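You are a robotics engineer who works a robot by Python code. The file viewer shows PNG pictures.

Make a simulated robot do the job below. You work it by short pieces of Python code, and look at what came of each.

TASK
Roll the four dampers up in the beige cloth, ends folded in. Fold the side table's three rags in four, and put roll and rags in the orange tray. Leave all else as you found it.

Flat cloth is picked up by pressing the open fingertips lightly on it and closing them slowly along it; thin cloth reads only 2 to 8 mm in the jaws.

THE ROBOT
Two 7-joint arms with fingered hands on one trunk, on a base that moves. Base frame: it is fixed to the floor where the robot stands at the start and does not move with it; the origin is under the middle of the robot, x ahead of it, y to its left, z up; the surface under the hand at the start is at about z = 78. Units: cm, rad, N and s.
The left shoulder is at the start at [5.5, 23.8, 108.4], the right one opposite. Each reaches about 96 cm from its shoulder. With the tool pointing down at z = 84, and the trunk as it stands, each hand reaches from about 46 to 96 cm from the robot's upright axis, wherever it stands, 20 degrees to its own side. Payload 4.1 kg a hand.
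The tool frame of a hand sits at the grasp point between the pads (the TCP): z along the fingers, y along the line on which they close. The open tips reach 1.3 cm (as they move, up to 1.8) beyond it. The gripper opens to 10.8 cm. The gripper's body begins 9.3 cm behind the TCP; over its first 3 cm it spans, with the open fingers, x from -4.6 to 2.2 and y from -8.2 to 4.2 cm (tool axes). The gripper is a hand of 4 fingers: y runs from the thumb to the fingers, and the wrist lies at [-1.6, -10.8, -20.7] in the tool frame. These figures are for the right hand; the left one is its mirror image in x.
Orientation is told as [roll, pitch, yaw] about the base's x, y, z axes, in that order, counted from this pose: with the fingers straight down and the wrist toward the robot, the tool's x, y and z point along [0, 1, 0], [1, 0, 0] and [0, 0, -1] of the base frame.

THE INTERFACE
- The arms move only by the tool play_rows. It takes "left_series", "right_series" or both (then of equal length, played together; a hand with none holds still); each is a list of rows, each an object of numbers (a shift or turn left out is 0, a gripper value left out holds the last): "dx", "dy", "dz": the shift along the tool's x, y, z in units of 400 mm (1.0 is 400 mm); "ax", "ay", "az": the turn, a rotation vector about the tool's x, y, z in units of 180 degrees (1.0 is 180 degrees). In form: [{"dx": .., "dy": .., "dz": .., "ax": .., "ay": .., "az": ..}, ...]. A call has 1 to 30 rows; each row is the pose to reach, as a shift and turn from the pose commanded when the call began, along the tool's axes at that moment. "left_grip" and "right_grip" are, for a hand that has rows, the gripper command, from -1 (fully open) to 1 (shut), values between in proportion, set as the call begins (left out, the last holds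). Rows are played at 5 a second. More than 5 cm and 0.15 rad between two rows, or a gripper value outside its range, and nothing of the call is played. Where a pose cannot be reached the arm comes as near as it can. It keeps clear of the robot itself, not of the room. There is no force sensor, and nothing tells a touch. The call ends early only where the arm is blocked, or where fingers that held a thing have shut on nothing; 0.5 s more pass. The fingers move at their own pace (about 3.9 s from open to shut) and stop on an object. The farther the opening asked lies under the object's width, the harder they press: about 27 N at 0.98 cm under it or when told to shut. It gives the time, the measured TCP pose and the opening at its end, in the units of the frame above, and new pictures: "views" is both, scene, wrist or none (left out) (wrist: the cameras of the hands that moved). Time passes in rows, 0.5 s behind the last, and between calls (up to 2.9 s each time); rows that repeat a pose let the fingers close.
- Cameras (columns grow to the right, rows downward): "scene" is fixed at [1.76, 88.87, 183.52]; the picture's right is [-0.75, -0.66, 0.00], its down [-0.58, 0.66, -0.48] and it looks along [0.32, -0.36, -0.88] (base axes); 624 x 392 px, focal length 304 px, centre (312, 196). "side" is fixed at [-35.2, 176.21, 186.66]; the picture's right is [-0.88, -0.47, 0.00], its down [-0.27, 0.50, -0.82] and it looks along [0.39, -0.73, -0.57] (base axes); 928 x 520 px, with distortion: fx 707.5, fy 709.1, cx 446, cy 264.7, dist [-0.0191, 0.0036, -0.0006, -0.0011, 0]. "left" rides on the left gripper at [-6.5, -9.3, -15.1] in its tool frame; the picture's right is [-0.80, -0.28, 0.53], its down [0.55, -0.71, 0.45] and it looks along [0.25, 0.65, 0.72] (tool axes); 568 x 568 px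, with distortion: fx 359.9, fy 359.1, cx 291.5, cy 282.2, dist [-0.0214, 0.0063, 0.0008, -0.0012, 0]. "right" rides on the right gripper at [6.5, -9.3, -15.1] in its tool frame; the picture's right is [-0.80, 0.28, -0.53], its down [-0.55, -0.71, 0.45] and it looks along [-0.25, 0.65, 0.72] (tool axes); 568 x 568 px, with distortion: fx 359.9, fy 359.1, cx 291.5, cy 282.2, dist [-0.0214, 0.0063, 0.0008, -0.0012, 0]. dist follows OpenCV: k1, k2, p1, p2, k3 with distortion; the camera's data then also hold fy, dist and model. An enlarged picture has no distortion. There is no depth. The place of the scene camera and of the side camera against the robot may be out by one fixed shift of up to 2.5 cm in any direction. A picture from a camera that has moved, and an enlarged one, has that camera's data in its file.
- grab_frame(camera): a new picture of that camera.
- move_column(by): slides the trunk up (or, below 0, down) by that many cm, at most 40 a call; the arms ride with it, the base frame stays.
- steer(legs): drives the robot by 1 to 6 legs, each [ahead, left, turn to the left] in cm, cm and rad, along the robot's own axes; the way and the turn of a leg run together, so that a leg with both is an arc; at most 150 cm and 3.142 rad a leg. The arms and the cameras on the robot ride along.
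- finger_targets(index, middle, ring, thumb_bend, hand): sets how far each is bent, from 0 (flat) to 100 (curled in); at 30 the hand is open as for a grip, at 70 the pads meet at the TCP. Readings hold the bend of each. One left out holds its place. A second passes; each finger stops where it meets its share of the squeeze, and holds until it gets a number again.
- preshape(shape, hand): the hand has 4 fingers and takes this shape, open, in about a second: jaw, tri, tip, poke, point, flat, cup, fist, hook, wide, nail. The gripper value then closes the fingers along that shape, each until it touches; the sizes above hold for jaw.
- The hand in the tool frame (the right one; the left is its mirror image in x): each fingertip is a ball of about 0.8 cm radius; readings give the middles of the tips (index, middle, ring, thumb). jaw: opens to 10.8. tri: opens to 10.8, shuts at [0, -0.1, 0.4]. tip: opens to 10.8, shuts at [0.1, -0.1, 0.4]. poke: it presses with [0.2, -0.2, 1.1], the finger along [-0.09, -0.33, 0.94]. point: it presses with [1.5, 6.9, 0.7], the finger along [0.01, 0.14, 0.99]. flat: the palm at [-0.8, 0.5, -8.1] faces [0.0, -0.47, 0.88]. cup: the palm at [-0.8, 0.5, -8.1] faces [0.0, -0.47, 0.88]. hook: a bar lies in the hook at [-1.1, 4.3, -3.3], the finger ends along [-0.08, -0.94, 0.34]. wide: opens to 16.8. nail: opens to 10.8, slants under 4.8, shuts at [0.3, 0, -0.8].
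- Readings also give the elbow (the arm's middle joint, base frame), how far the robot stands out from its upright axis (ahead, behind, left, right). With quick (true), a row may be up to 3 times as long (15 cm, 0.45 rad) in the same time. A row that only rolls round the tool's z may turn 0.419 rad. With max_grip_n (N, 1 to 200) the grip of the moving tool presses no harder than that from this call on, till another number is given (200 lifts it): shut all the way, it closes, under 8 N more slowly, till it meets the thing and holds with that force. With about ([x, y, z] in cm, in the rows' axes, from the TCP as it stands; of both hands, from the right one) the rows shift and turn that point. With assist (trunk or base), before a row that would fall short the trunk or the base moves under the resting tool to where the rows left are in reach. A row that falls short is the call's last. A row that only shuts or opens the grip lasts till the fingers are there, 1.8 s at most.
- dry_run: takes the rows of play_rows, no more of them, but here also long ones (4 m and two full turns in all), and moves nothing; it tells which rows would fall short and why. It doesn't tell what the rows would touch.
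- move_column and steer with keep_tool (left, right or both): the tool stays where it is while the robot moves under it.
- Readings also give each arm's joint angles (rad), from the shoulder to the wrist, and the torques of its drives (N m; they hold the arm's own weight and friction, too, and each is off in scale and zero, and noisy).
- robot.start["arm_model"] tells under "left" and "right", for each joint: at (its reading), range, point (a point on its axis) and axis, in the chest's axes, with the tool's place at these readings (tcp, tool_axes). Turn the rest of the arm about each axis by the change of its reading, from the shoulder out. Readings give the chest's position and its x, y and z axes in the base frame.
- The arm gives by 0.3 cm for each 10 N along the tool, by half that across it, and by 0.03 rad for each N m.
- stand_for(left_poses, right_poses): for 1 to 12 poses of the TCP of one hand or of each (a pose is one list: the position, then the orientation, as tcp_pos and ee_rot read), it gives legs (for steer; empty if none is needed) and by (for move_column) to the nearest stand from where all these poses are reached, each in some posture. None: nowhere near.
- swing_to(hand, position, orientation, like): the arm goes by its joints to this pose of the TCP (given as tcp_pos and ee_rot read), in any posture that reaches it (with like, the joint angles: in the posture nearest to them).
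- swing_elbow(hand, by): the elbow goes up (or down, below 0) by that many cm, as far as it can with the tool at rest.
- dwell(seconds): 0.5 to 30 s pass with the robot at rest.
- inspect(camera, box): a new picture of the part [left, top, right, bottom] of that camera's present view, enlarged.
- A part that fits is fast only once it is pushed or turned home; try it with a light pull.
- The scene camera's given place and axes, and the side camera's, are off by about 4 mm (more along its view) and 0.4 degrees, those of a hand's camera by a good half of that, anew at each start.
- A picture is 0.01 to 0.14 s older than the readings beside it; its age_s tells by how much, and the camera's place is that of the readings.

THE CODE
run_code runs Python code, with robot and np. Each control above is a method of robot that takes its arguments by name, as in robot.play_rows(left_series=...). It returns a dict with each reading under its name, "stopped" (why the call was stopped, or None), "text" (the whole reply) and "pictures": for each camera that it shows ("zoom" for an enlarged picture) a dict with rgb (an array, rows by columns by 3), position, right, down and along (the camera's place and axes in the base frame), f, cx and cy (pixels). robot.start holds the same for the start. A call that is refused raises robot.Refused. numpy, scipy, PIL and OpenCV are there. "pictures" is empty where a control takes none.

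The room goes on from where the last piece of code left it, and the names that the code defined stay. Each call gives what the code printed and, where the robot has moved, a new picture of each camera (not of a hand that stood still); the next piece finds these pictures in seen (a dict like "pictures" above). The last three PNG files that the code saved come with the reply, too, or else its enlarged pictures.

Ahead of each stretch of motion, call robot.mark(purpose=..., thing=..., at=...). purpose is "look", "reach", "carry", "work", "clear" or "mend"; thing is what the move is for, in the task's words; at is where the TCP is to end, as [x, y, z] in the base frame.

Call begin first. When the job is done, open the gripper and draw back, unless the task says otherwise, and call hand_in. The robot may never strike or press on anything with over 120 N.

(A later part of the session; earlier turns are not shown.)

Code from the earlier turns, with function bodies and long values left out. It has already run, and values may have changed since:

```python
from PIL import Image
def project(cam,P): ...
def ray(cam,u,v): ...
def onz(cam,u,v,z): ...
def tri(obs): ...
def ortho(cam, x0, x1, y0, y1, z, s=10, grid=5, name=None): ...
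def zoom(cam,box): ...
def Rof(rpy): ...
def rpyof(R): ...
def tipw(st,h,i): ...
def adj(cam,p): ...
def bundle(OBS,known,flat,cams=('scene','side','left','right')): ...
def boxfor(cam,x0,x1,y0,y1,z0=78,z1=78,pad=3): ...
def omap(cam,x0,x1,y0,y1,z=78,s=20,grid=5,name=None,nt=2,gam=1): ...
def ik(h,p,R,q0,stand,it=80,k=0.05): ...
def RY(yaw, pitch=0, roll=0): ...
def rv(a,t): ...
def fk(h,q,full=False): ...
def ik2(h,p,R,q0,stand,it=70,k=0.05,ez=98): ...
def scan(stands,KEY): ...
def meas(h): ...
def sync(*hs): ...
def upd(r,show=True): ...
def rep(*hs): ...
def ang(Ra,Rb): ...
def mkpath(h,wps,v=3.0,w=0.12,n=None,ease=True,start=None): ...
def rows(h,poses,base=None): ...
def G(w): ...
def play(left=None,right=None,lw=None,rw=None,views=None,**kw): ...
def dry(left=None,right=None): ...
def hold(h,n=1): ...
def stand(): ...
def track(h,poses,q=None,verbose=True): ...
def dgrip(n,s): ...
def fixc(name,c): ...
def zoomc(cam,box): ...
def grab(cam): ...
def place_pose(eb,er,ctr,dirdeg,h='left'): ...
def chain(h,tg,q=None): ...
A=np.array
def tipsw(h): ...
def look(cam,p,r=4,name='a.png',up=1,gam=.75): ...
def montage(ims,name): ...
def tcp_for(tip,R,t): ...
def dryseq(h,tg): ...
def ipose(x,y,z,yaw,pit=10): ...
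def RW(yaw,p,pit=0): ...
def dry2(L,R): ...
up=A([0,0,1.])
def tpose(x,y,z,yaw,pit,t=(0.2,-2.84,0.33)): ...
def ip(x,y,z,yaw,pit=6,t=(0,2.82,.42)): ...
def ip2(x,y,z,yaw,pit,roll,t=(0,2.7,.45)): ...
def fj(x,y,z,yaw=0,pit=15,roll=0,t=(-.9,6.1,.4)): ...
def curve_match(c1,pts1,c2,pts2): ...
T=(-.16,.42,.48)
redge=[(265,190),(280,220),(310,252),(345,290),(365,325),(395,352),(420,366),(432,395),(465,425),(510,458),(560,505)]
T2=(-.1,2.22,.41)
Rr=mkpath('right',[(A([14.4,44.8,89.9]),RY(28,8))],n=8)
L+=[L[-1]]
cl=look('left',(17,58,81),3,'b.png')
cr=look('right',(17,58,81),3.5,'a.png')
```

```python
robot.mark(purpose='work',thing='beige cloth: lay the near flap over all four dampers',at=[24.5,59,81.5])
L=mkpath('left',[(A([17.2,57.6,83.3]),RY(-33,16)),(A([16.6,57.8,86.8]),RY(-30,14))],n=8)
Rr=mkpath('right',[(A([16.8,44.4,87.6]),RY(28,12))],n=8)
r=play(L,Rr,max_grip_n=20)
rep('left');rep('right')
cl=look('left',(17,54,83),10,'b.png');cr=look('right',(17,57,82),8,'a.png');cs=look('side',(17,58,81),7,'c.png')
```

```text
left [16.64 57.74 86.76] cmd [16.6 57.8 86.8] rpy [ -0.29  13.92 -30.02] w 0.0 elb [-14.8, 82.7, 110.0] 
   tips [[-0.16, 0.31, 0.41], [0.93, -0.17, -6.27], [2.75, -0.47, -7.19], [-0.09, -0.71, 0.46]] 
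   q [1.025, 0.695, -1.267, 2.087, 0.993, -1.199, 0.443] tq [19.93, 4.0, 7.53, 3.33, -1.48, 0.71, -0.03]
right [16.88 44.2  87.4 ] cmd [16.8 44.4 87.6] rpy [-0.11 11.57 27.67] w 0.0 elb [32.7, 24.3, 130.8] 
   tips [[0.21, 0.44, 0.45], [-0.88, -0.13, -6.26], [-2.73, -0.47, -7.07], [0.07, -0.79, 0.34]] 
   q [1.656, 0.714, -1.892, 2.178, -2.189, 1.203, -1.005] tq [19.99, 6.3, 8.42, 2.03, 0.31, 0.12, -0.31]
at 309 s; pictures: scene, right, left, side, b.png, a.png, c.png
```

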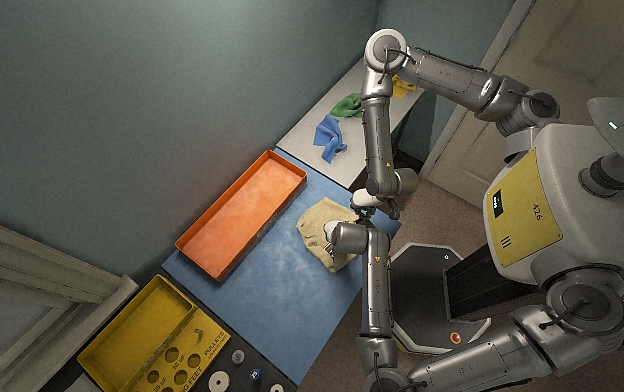

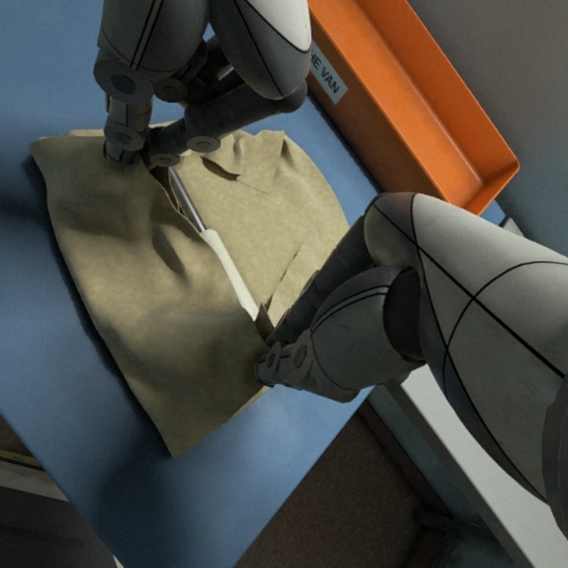

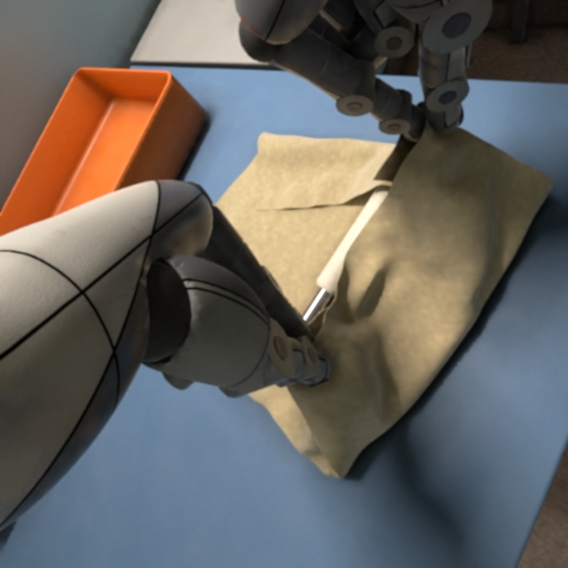

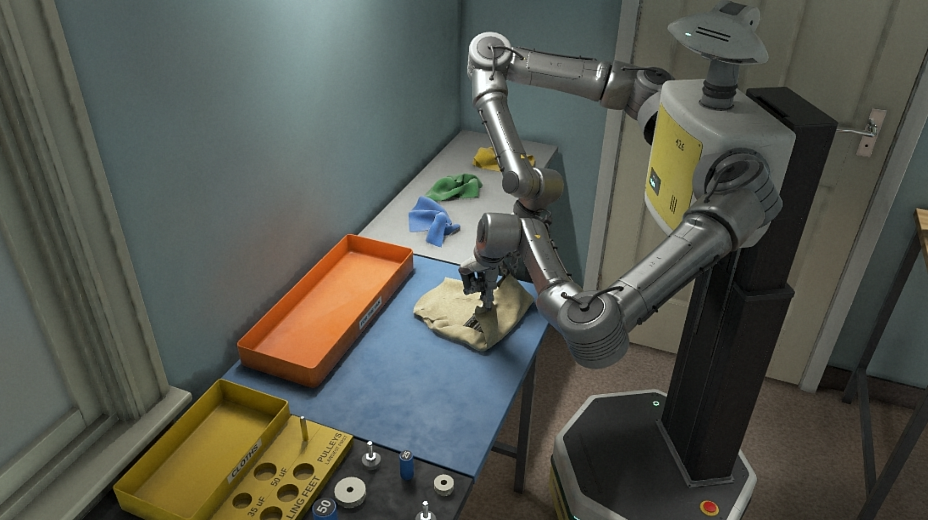

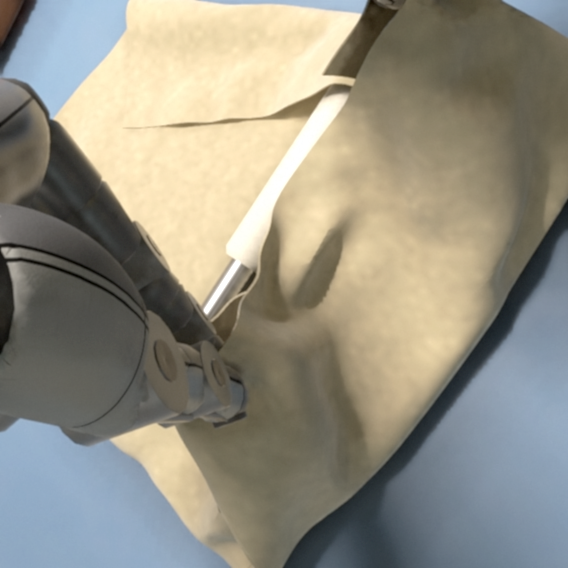

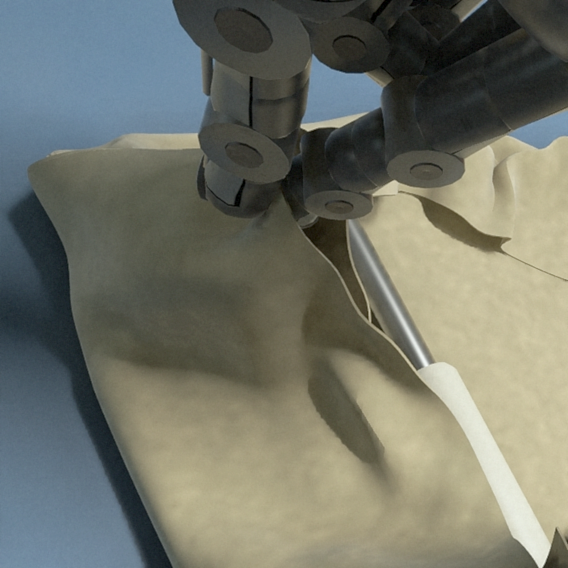

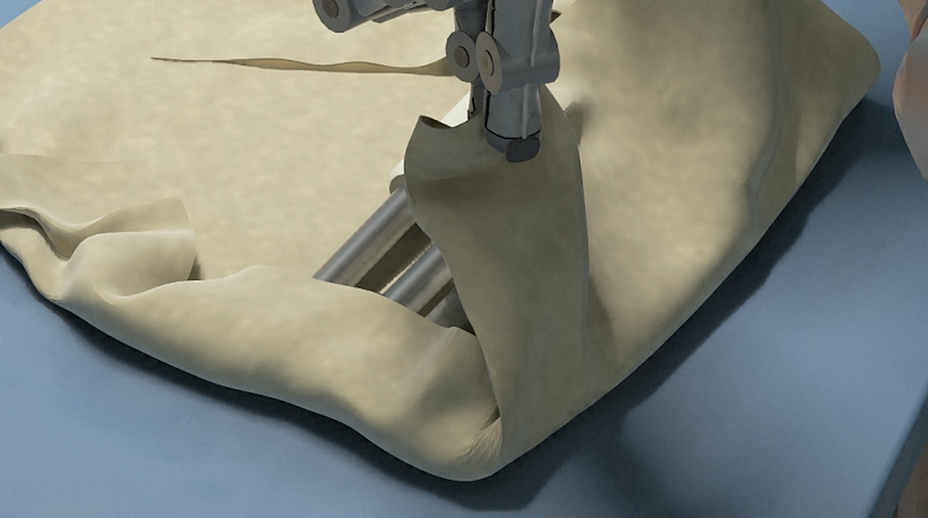

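```python
L=mkpath('left',[(A([20.3,58.7,85.3]),RW(-28,10,12)),(A([23.2,59.3,81.9]),RW(-25,18,10))],n=9)
Rr=mkpath('right',[(A([20.5,44.2,85.8]),RW(28,10,10)),(A([23.3,44.1,82.2]),RW(28,18,8))],n=9)
r=play(L,Rr,max_grip_n=20)
rep('left');rep('right')
cl=look('left',(19,53,81),11,None);cr=look('right',(19,54,81),11,None);cs=look('side',(19,56,80),9,'c.png')
ortho(cl,8,30,38,68,80.3,30,2,'a.png');ortho(cr,8,30,38,68,80.3,30,2,'b.png')
```

```text
left [23.2  59.26 81.88] cmd [23.2 59.3 81.9] rpy [ -8.48  26.01 -27.79] w 0.0 elb [-6.9, 77.4, 109.9] 
   tips [[-0.16, 0.31, 0.41], [0.93, -0.17, -6.27], [2.75, -0.47, -7.19], [-0.09, -0.71, 0.46]] 
   q [1.124, 0.469, -1.286, 1.59, 1.274, -1.255, 0.276] tq [23.44, 3.35, 7.24, 2.69, -1.1, 0.4, -0.04]
right [23.41 43.94 82.  ] cmd [23.3 44.1 82.2] rpy [ 9.   23.61 30.48] w 0.0 elb [34.6, 16.9, 127.8] 
   tips [[0.21, 0.44, 0.45], [-0.88, -0.13, -6.26], [-2.73, -0.47, -7.07], [0.07, -0.79, 0.34]] 
   q [1.532, 0.881, -1.979, 1.876, -1.972, 0.733, -1.464] tq [21.8, 7.27, 9.04, 1.48, 0.55, -0.23, -0.3]
at 312 s; pictures: scene, right, left, side, c.png, a.png, b.png
```

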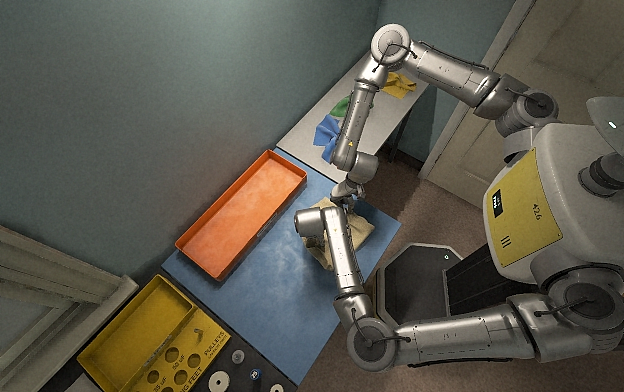

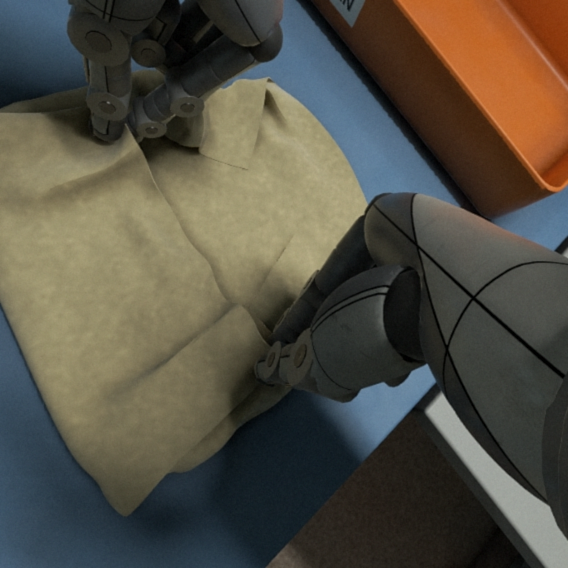

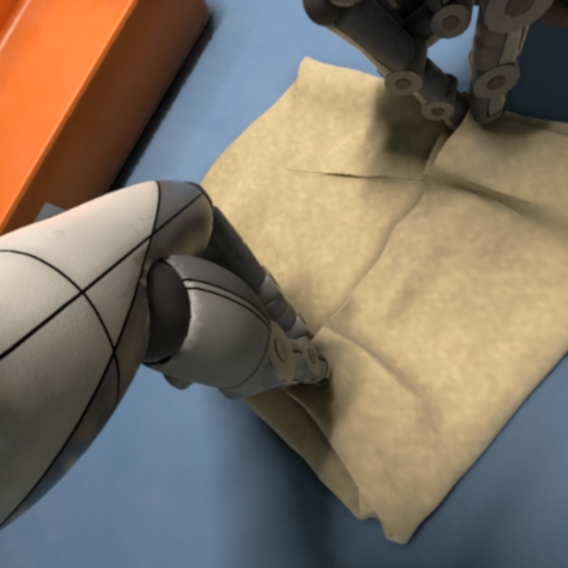

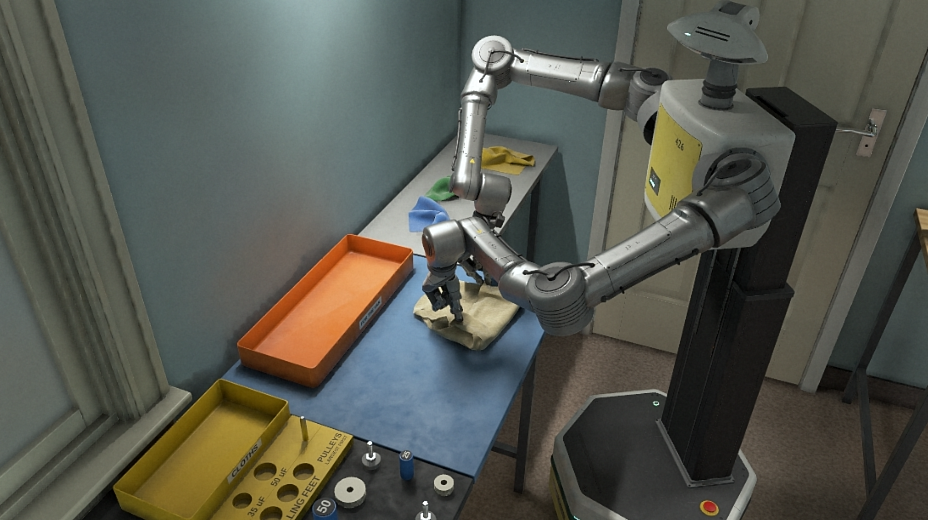

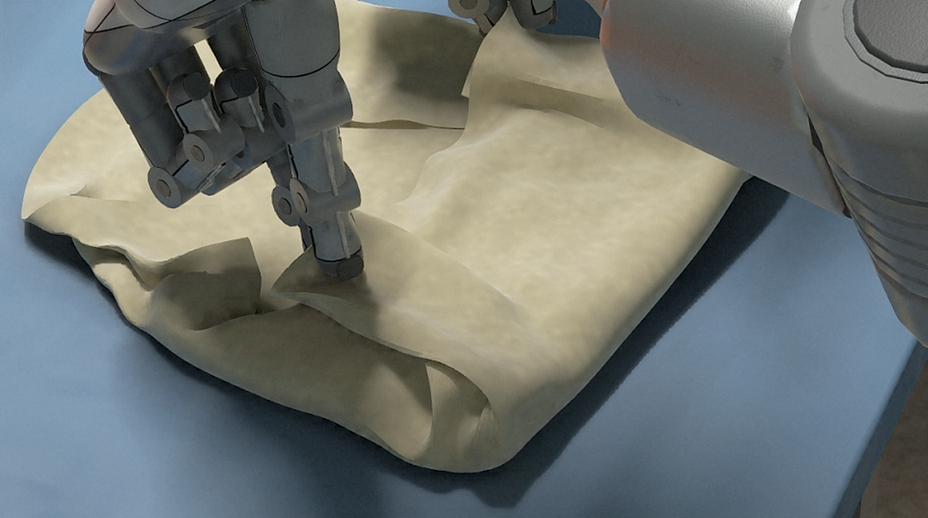

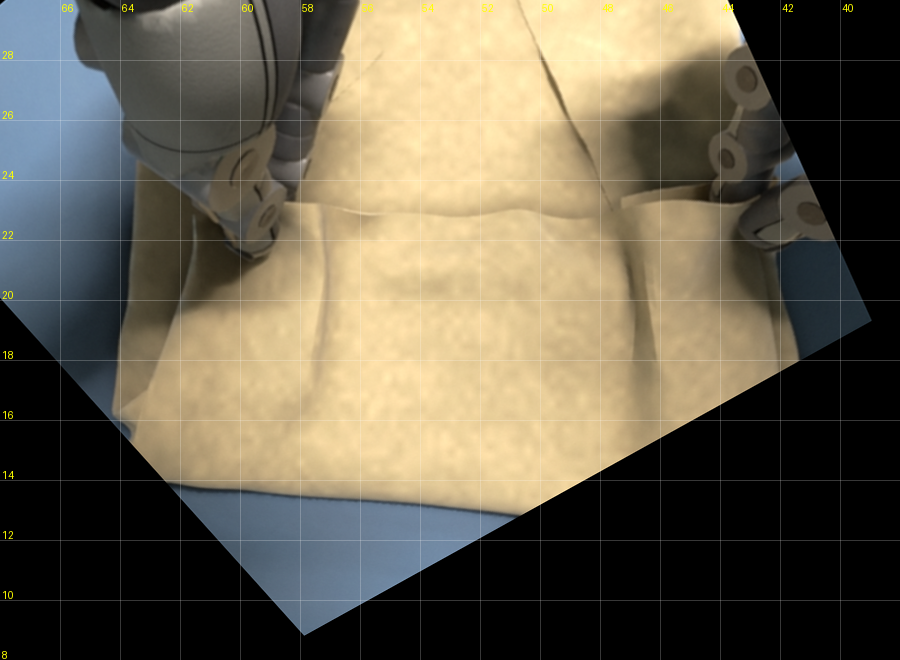

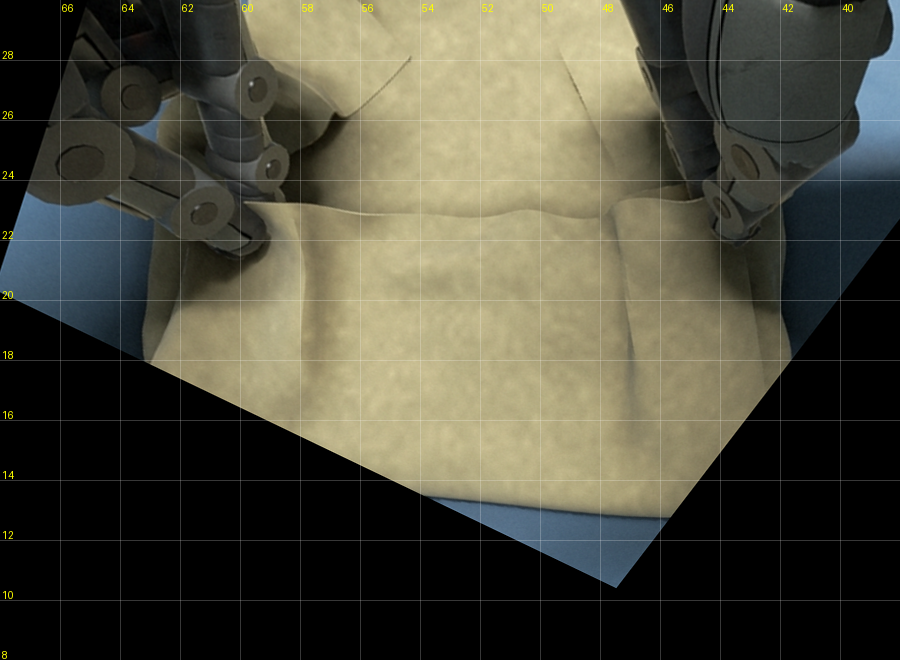

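```python
robot.mark(purpose='clear',thing='beige cloth: let go of the near flap and go on to the tail',at=[33.8,59.3,83])
L=mkpath('left',[(A([25.6,58.5,82.0]),RW(-25,8,6))],n=6,ease=False)
Rr=mkpath('right',[(A([25.7,45.1,82.2]),RW(28,8,5))],n=6,ease=False)
L+=mkpath('left',[(A([28.5,58.5,83.5]),RY(-20,4)),(A([33.8,59.3,83]),RY(-17,0))],n=7,start=L[-1])
Rr+=mkpath('right',[(A([28.5,45.5,83.5]),RY(28,4)),(A([33.8,46,83]),RY(28,0))],n=7,start=Rr[-1])
r=play(L,Rr,lw=3.6,rw=3.6,max_grip_n=20)
rep('left');rep('right')
cl=look('left',(30,52,79),10,None);cr=look('right',(30,53,79),10,None);cs=look('side',(26,55,80),11,'c.png')
ortho(cl,20,40,38,68,78.3,32,2,'a.png');ortho(cr,20,40,38,68,78.3,32,2,'b.png')
```

```text
left [33.79 59.24 83.01] cmd [33.8 59.3 83. ] rpy [  0.     0.17 -17.02] w 3.6 elb [-8.3, 76.2, 106.0] 
   tips [[0.07, 2.57, 0.52], [0.9, -0.37, -5.11], [2.75, -0.73, -5.91], [0.26, -2.75, 0.28]] 
   q [1.016, 0.431, -1.218, 1.548, 0.829, -0.906, 0.443] tq [22.65, 3.9, 7.23, 3.96, -1.55, 1.0, -0.02]
right [33.83 45.78 82.86] cmd [33.8 46.  83. ] rpy [ 0.29 -0.11 28.13] w 3.67 elb [34.5, 18.1, 128.0] 
   tips [[-0.05, 2.64, 0.42], [-0.83, -0.41, -5.16], [-2.67, -0.66, -5.98], [-0.24, -2.61, 0.25]] 
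   q [1.545, 0.853, -1.957, 1.89, -2.452, 0.995, -1.196] tq [22.16, 6.85, 9.29, 0.6, 0.09, 0.16, -0.26]
at 315 s; pictures: scene, right, left, side, c.png, a.png, b.png
```

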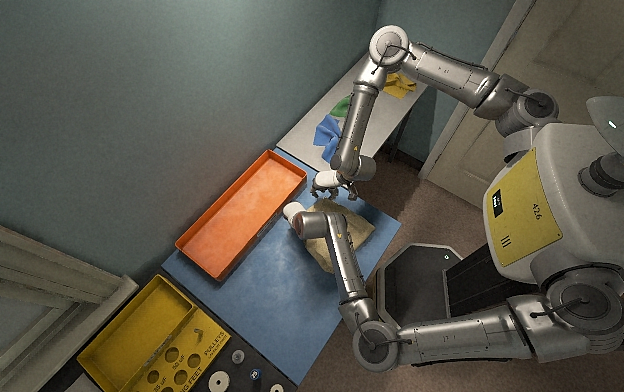

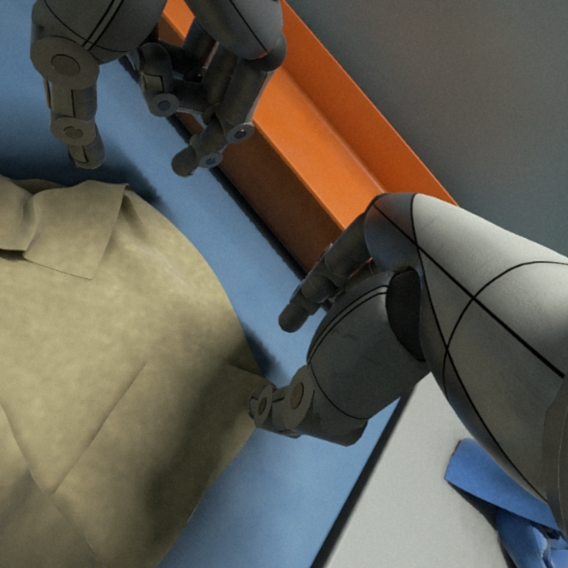

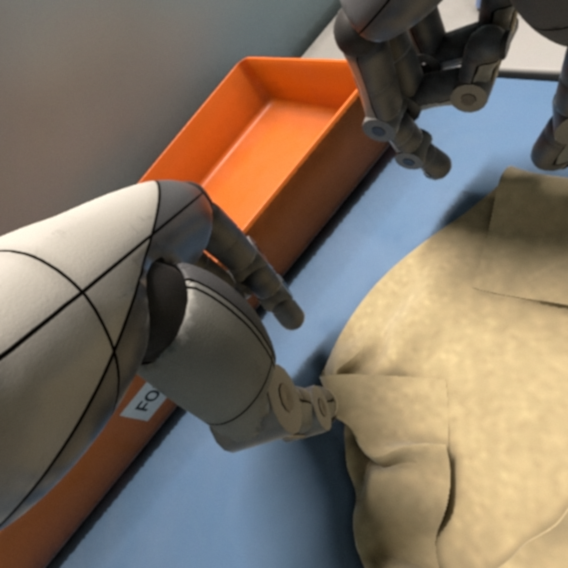

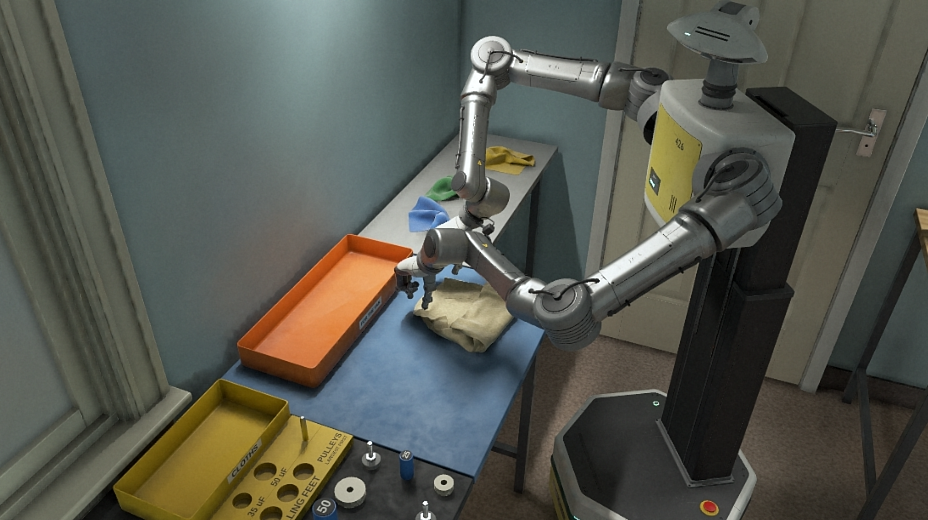

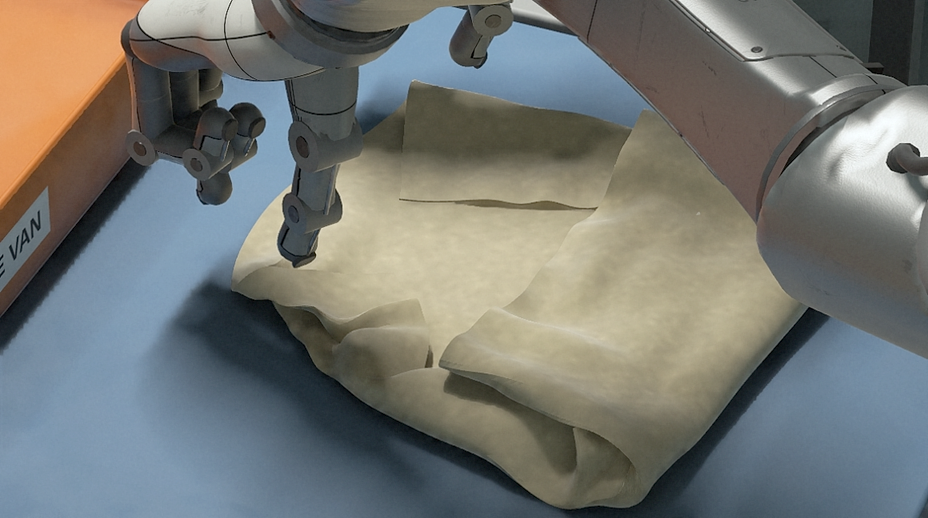

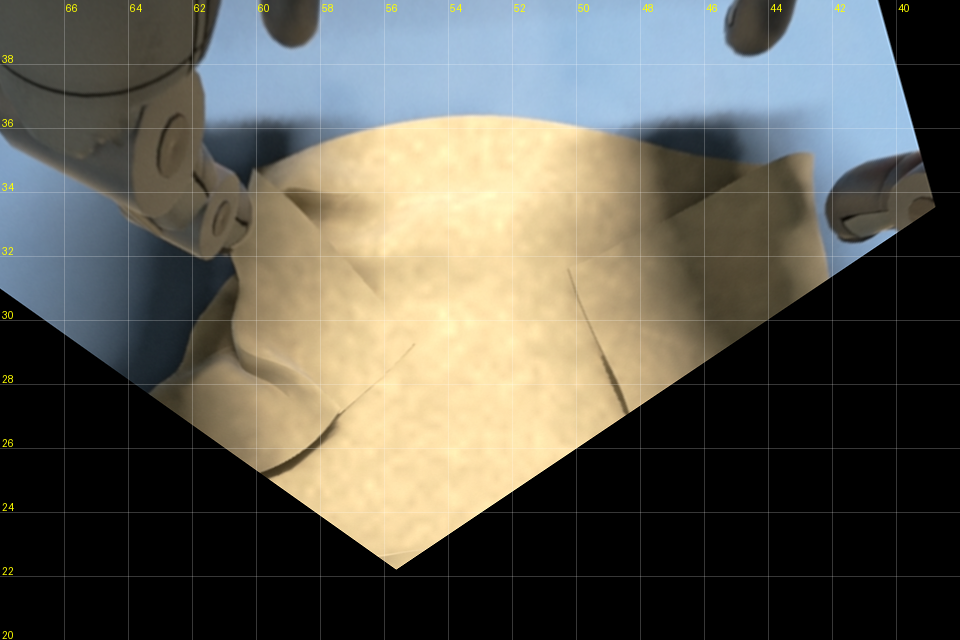

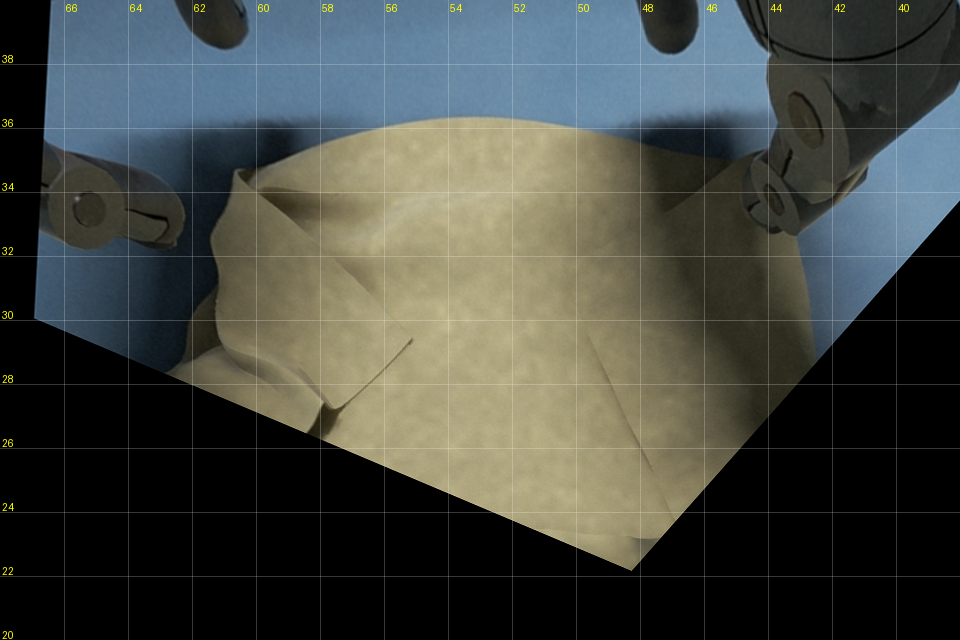

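```python
cl1=look('left',(34.3,60,79),3,None);cr1=look('right',(34.3,60,79),3,None);cs1=look('side',(34.3,60,79),2.5,None)
cl2=look('left',(35,44,79),3,None);cs2=look('side',(35,44,79),2.5,None)
im=Image.new('RGB',(1136,568));im.paste(cl1['im'],(0,0));im.paste(cr1['im'],(568,0));im.save('a.png')
cs1['im'].save('b.png')
im=Image.new('RGB',(568+928,568));im.paste(cl2['im'],(0,0));im.paste(cs2['im'],(568,0));im.save('c.png')
```

```text
at 315 s; pictures: a.png, b.png, c.png
```

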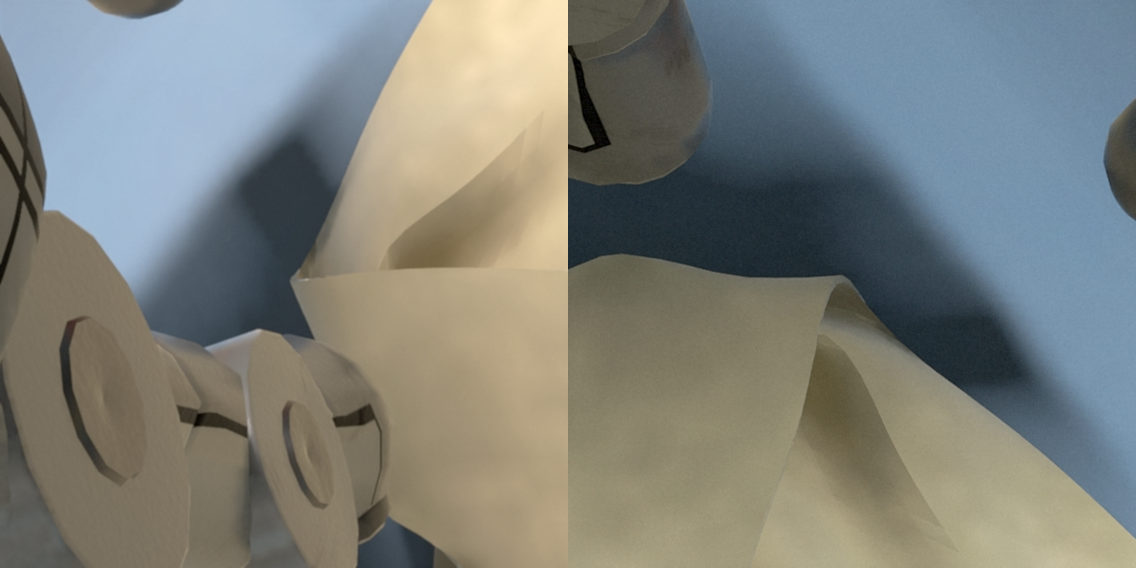

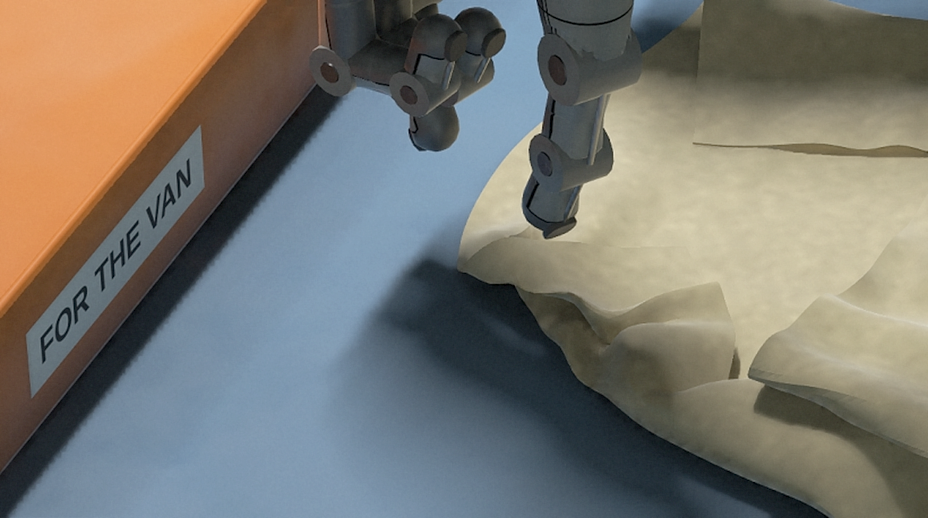

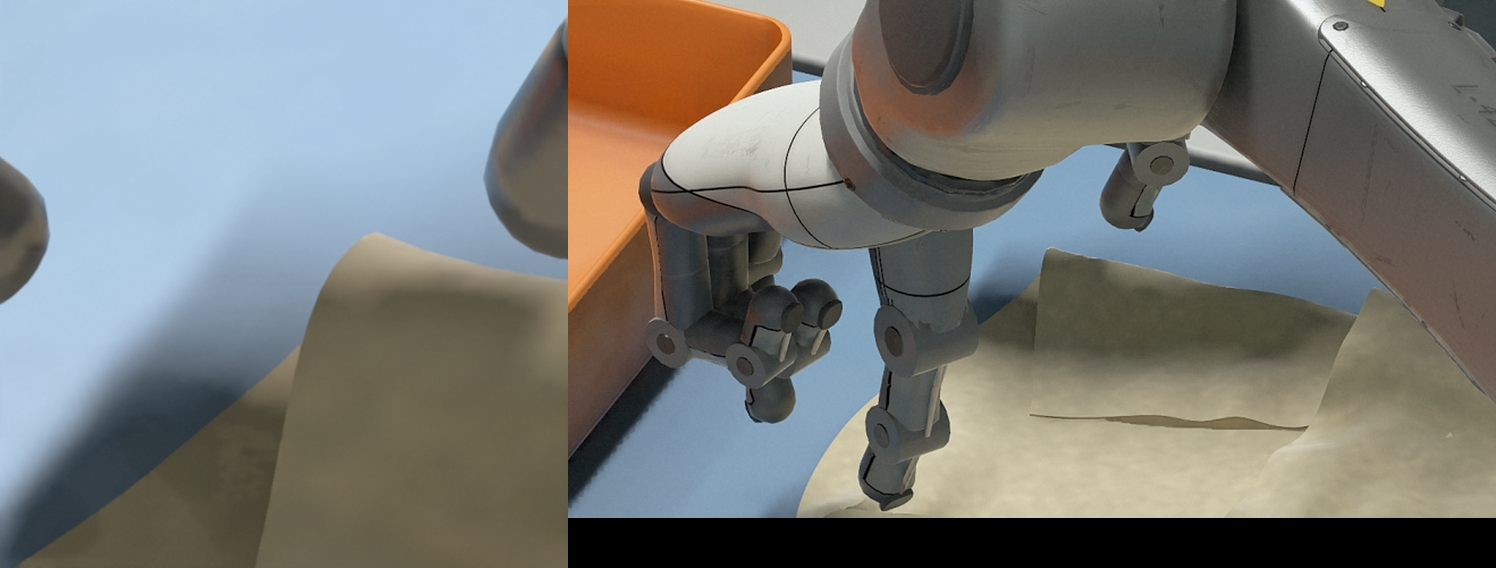

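```python
print('L corner',tri([(cl1,293,279),(cr1,842-568,277),(cs1,459,268)]))
print('L bump',tri([(cl1,388,258),(cr1,822-568,335)]))
print('R corner',tri([(cl2,372,234),(cs2,1049-568,249)]))
for uv in [(300,346),(200,425),(20,565)]: print(onz(cl2,*uv,78.1))
for uv in [(315,245),(370,110),(430,0)]: print(onz(cl1,*uv,78.1))
```

```text
L corner (array([34.38, 60.08, 78.89]), array([0.18, 0.16, 0.13]))
L bump (array([33.01, 58.77, 80.12]), array([0.01, 0.01]))
R corner (array([35.06, 42.77, 78.57]), array([0.08, 0.08]))
[34.94 44.02 78.1 ]
[35.17 45.33 78.1 ]
[35.62 47.72 78.1 ]
[34.9  59.64 78.1 ]
[35.58 58.16 78.1 ]
[36.  56.8 78.1]
at 315 s; pictures: none, as the robot has not moved
```

```python
RL=RY(-17,0);RR=RY(28,0)
pl=A([33.55,59.05,78.9]);pr=A([33.55,45.45,79.0])
robot.mark(purpose='reach',thing='beige cloth: both corners of the tail',at=list(pl))
L=mkpath('left',[(pl,RL)],n=6);Rr=mkpath('right',[(pr,RR)],n=6)
r=play(L,Rr)
rep('left');rep('right');print(tipsw('left'),tipsw('right'))
cl=look('left',(34,59,78.5),4,'a.png');cr=look('right',(34,45.5,78.5),4,'b.png')
```

```text
left [33.55 59.04 79.4 ] cmd [33.55 59.05 78.9 ] rpy [  0.17   0.29 -17.02] w 3.7 elb [-8.5, 74.9, 104.1] 
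   tips [[0.07, 2.57, 0.52], [0.9, -0.37, -5.11], [2.75, -0.73, -5.91], [0.18, -2.6, 0.36]] 
   q [0.976, 0.396, -1.239, 1.478, 0.796, -0.853, 0.419] tq [16.62, 2.38, 2.84, 2.15, -0.15, -0.08, -0.05]
right [33.58 45.29 79.35] cmd [33.55 45.45 79.  ] rpy [ 0.29 -0.17 28.13] w 3.77 elb [34.5, 18.8, 125.3] 
   tips [[-0.05, 2.64, 0.42], [-0.83, -0.41, -5.16], [-2.67, -0.66, -5.98], [-0.24, -2.61, 0.25]] 
   q [1.48, 0.813, -1.97, 1.848, -2.524, 0.984, -1.154] tq [16.57, 5.86, 5.47, 2.1, 0.62, -0.2, -0.31]
[array([36.03, 58.36, 78.87]), array([31.12, 59.97, 79.05])] [array([35.93, 46.49, 78.94]), array([31.39, 43.85, 79.09])]
at 316 s; pictures: scene, right, left, side, a.png, b.png
```

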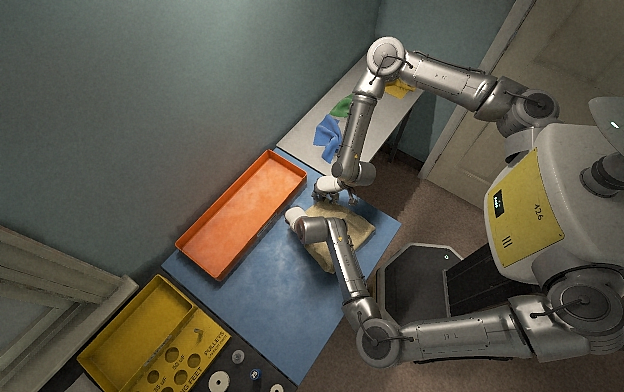

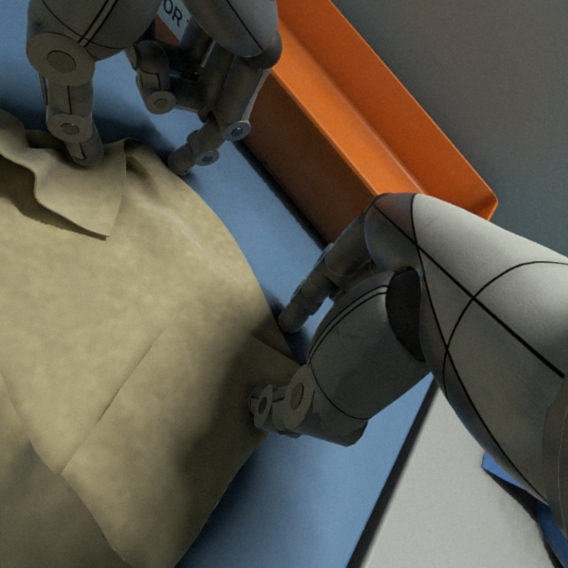

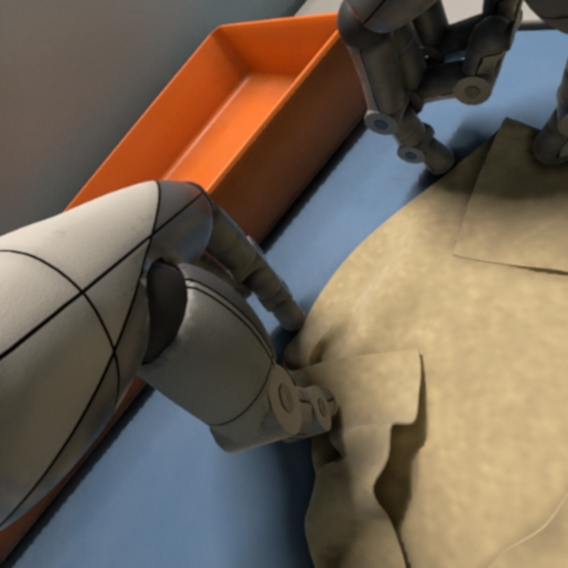

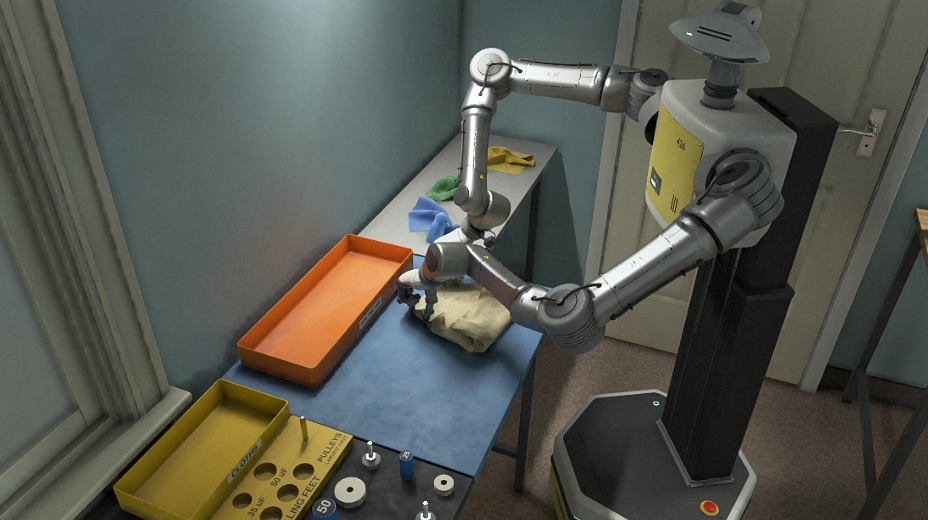

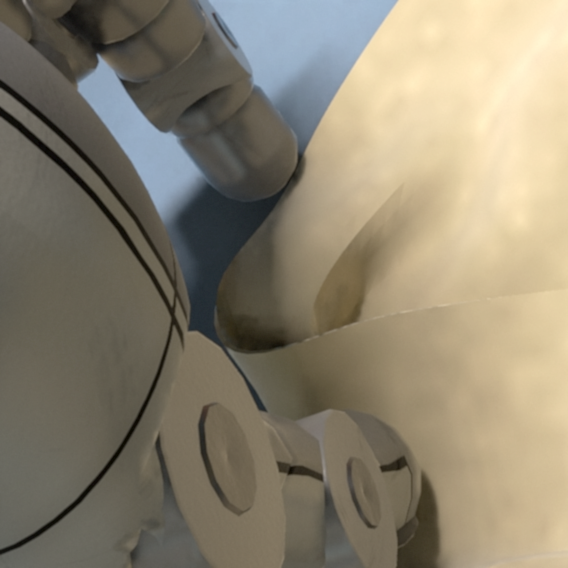

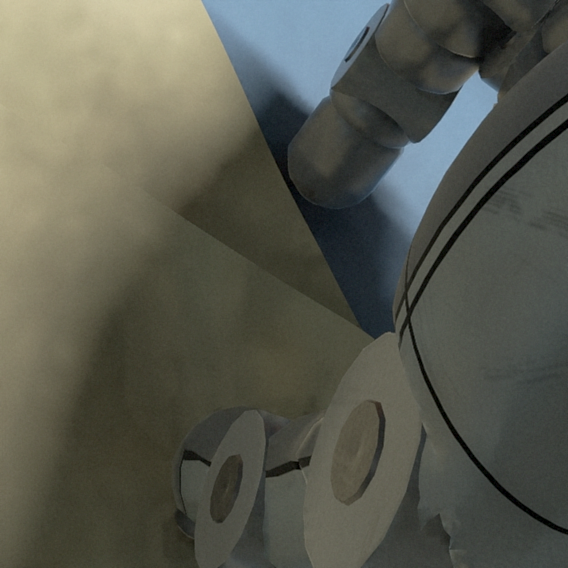

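```python
robot.mark(purpose='work',thing='beige cloth: pinch the tail corners',at=list(pl-1.5*RL[:,1]))
L=[(pl-A([0,0,.05]),RY(-17,2))];Rr=[(pr-A([0,0,.1]),RY(28,2.3))]
L+=mkpath('left',[(pl-1.5*RL[:,1]+.05*up,RY(-17,3))],n=10,ease=False,start=L[0])
Rr+=mkpath('right',[(pr-1.5*RR[:,1]-.02*up,RY(28,3))],n=10,ease=False,start=Rr[0])
r=play(L,Rr,lw=0,rw=0,max_grip_n=7)
rep('left');rep('right')
cl=look('left',(32.2,59.3,79),3.5,'a.png');cr=look('right',(32.3,44.7,79),3.5,'b.png')
c1=look('right',(32.2,59.3,79),4,None);c2=look('left',(32.3,44.7,79),4,None)
im=Image.new('RGB',(1136,568));im.paste(c1['im'],(0,0));im.paste(c2['im'],(568,0));im.save('c.png')
```

```text
left [32.27 59.36 79.5 ] cmd [32.12 59.49 78.95] rpy [  0.     2.29 -17.02] w 0.0 elb [-9.0, 75.6, 104.4] 
   tips [[-0.01, 0.93, 0.56], [0.95, -0.4, -5.19], [2.71, -0.61, -6.06], [-0.26, -0.38, 0.39]] 
   q [0.977, 0.419, -1.243, 1.518, 0.812, -0.897, 0.428] tq [15.46, 4.81, 2.76, 2.22, -0.23, -1.54, -0.18]
right [32.45 44.73 79.38] cmd [32.23 44.75 78.98] rpy [ 0.11  2.29 28.02] w 0.0 elb [34.5, 18.8, 125.6] 
   tips [[0.09, 0.69, 0.56], [-0.83, -0.41, -5.16], [-2.67, -0.66, -5.98], [0.25, -0.4, 0.39]] 
   q [1.489, 0.819, -1.974, 1.861, -2.471, 0.976, -1.176] tq [15.62, 5.61, 4.1, 3.0, 1.11, -0.39, -0.42]
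at 320 s; pictures: scene, right, left, side, a.png, b.png, c.png
```

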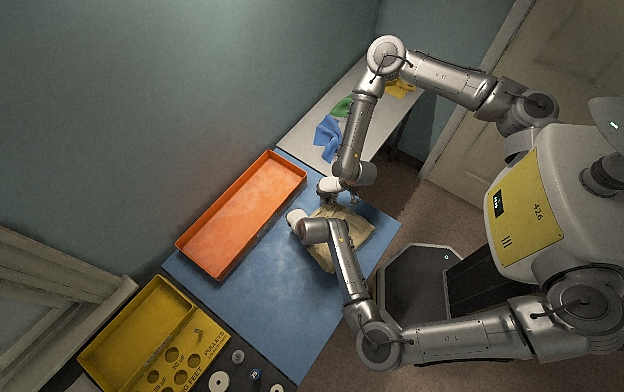

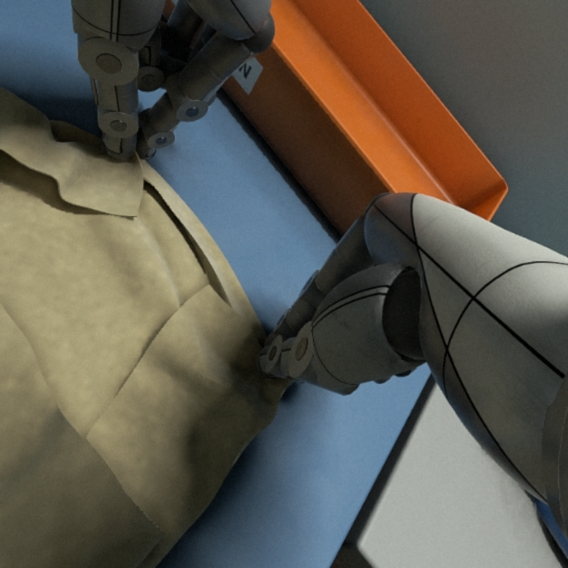

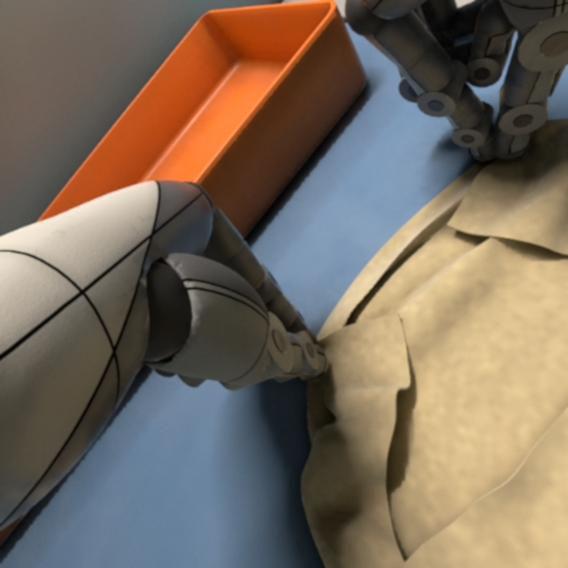

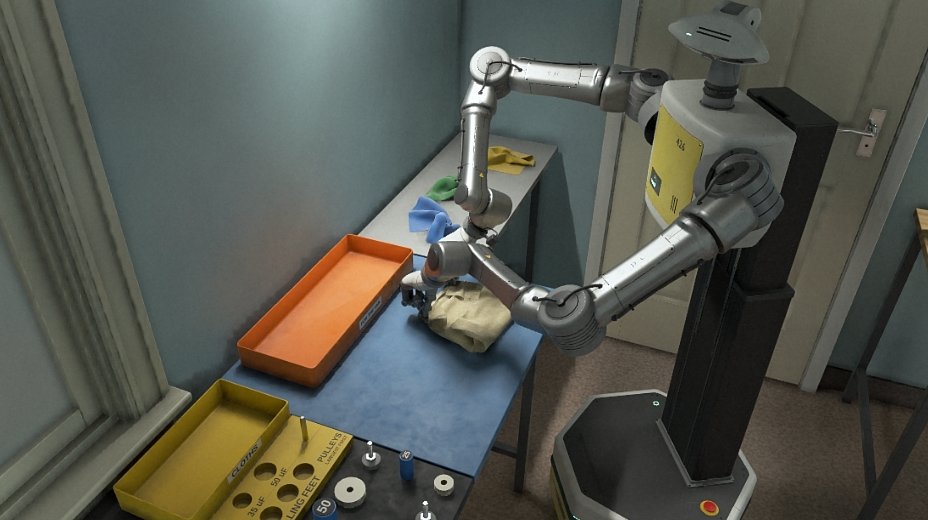

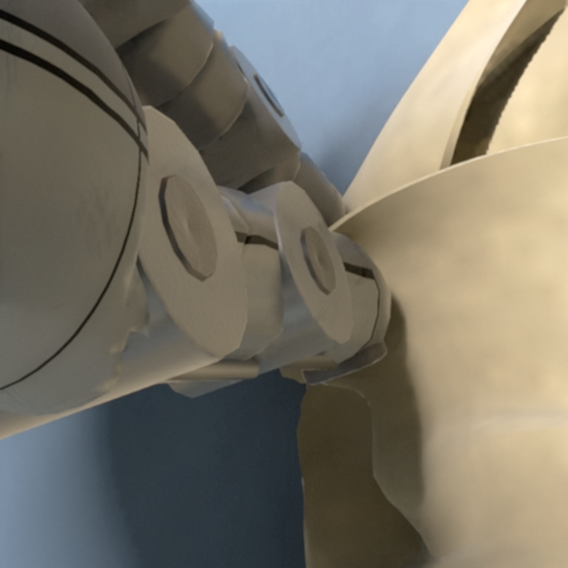

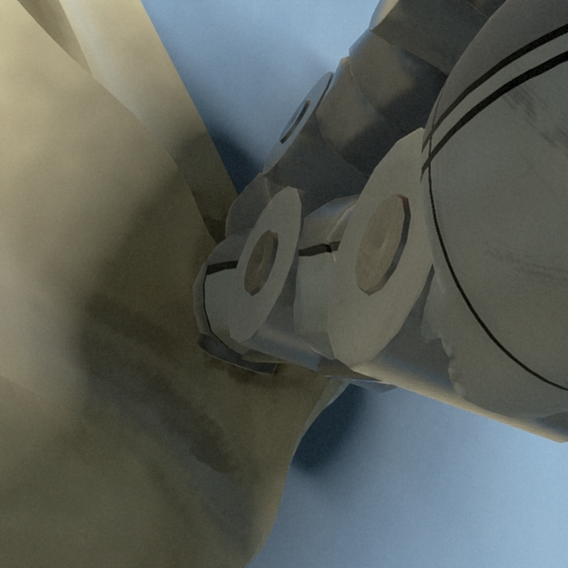

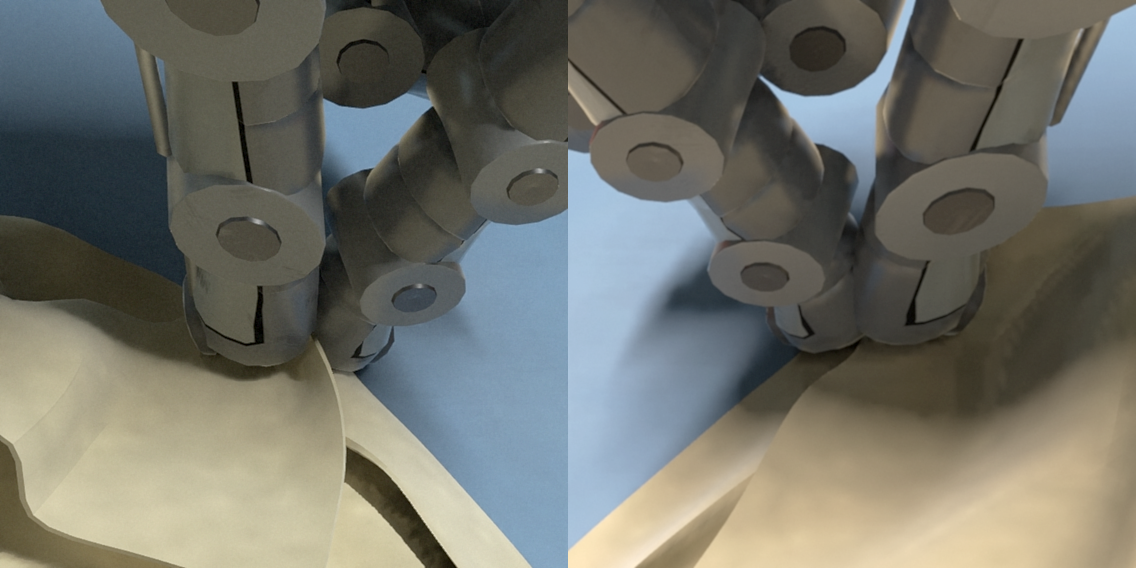

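```python
robot.mark(purpose='work',thing='beige cloth: wind the tail over the roll',at=[14.5,59.5,82.5])
L=hold('left',2)+mkpath('left',[(A([31.9,59.5,81]),RY(-17,0)),(A([30.8,59.6,83]),RW(-17,-4))],n=6)
Rr=hold('right',2)+mkpath('right',[(A([32.0,44.8,81.1]),RY(28,0)),(A([30.9,44.7,83.2]),RW(28,-4))],n=6)
r=play(L,Rr,lw=0,rw=0,max_grip_n=20)
rep('left');rep('right')
c=look('left',(30,52,81),9,'a.png');c=look('right',(30,53,81),9,'b.png');c=look('side',(28,55,80),9,'c.png')
```

```text
left [30.77 59.62 82.95] cmd [30.8 59.6 83. ] rpy [  1.09  -3.61 -17.02] w 0.0 elb [-12.1, 77.9, 104.2] 
   tips [[-0.17, 0.64, 0.52], [0.91, -0.28, -6.32], [2.73, -0.55, -7.06], [-0.26, -0.38, 0.39]] 
   q [0.932, 0.51, -1.208, 1.693, 0.695, -0.883, 0.508] tq [21.89, 3.35, 7.56, 5.07, -1.58, 0.91, -0.03]
right [30.96 44.5  83.08] cmd [30.9 44.7 83.2] rpy [-1.6  -3.38 28.07] w 0.0 elb [34.4, 18.9, 127.3] 
   tips [[0.29, 0.61, 0.5], [-0.86, -0.44, -5.88], [-2.7, -0.67, -6.63], [0.05, -0.57, 0.26]] 
   q [1.532, 0.829, -1.95, 2.019, -2.55, 1.168, -1.087] tq [21.83, 7.62, 8.78, 1.62, 0.1, 0.21, -0.31]
at 322 s; pictures: scene, right, left, side, a.png, b.png, c.png
```

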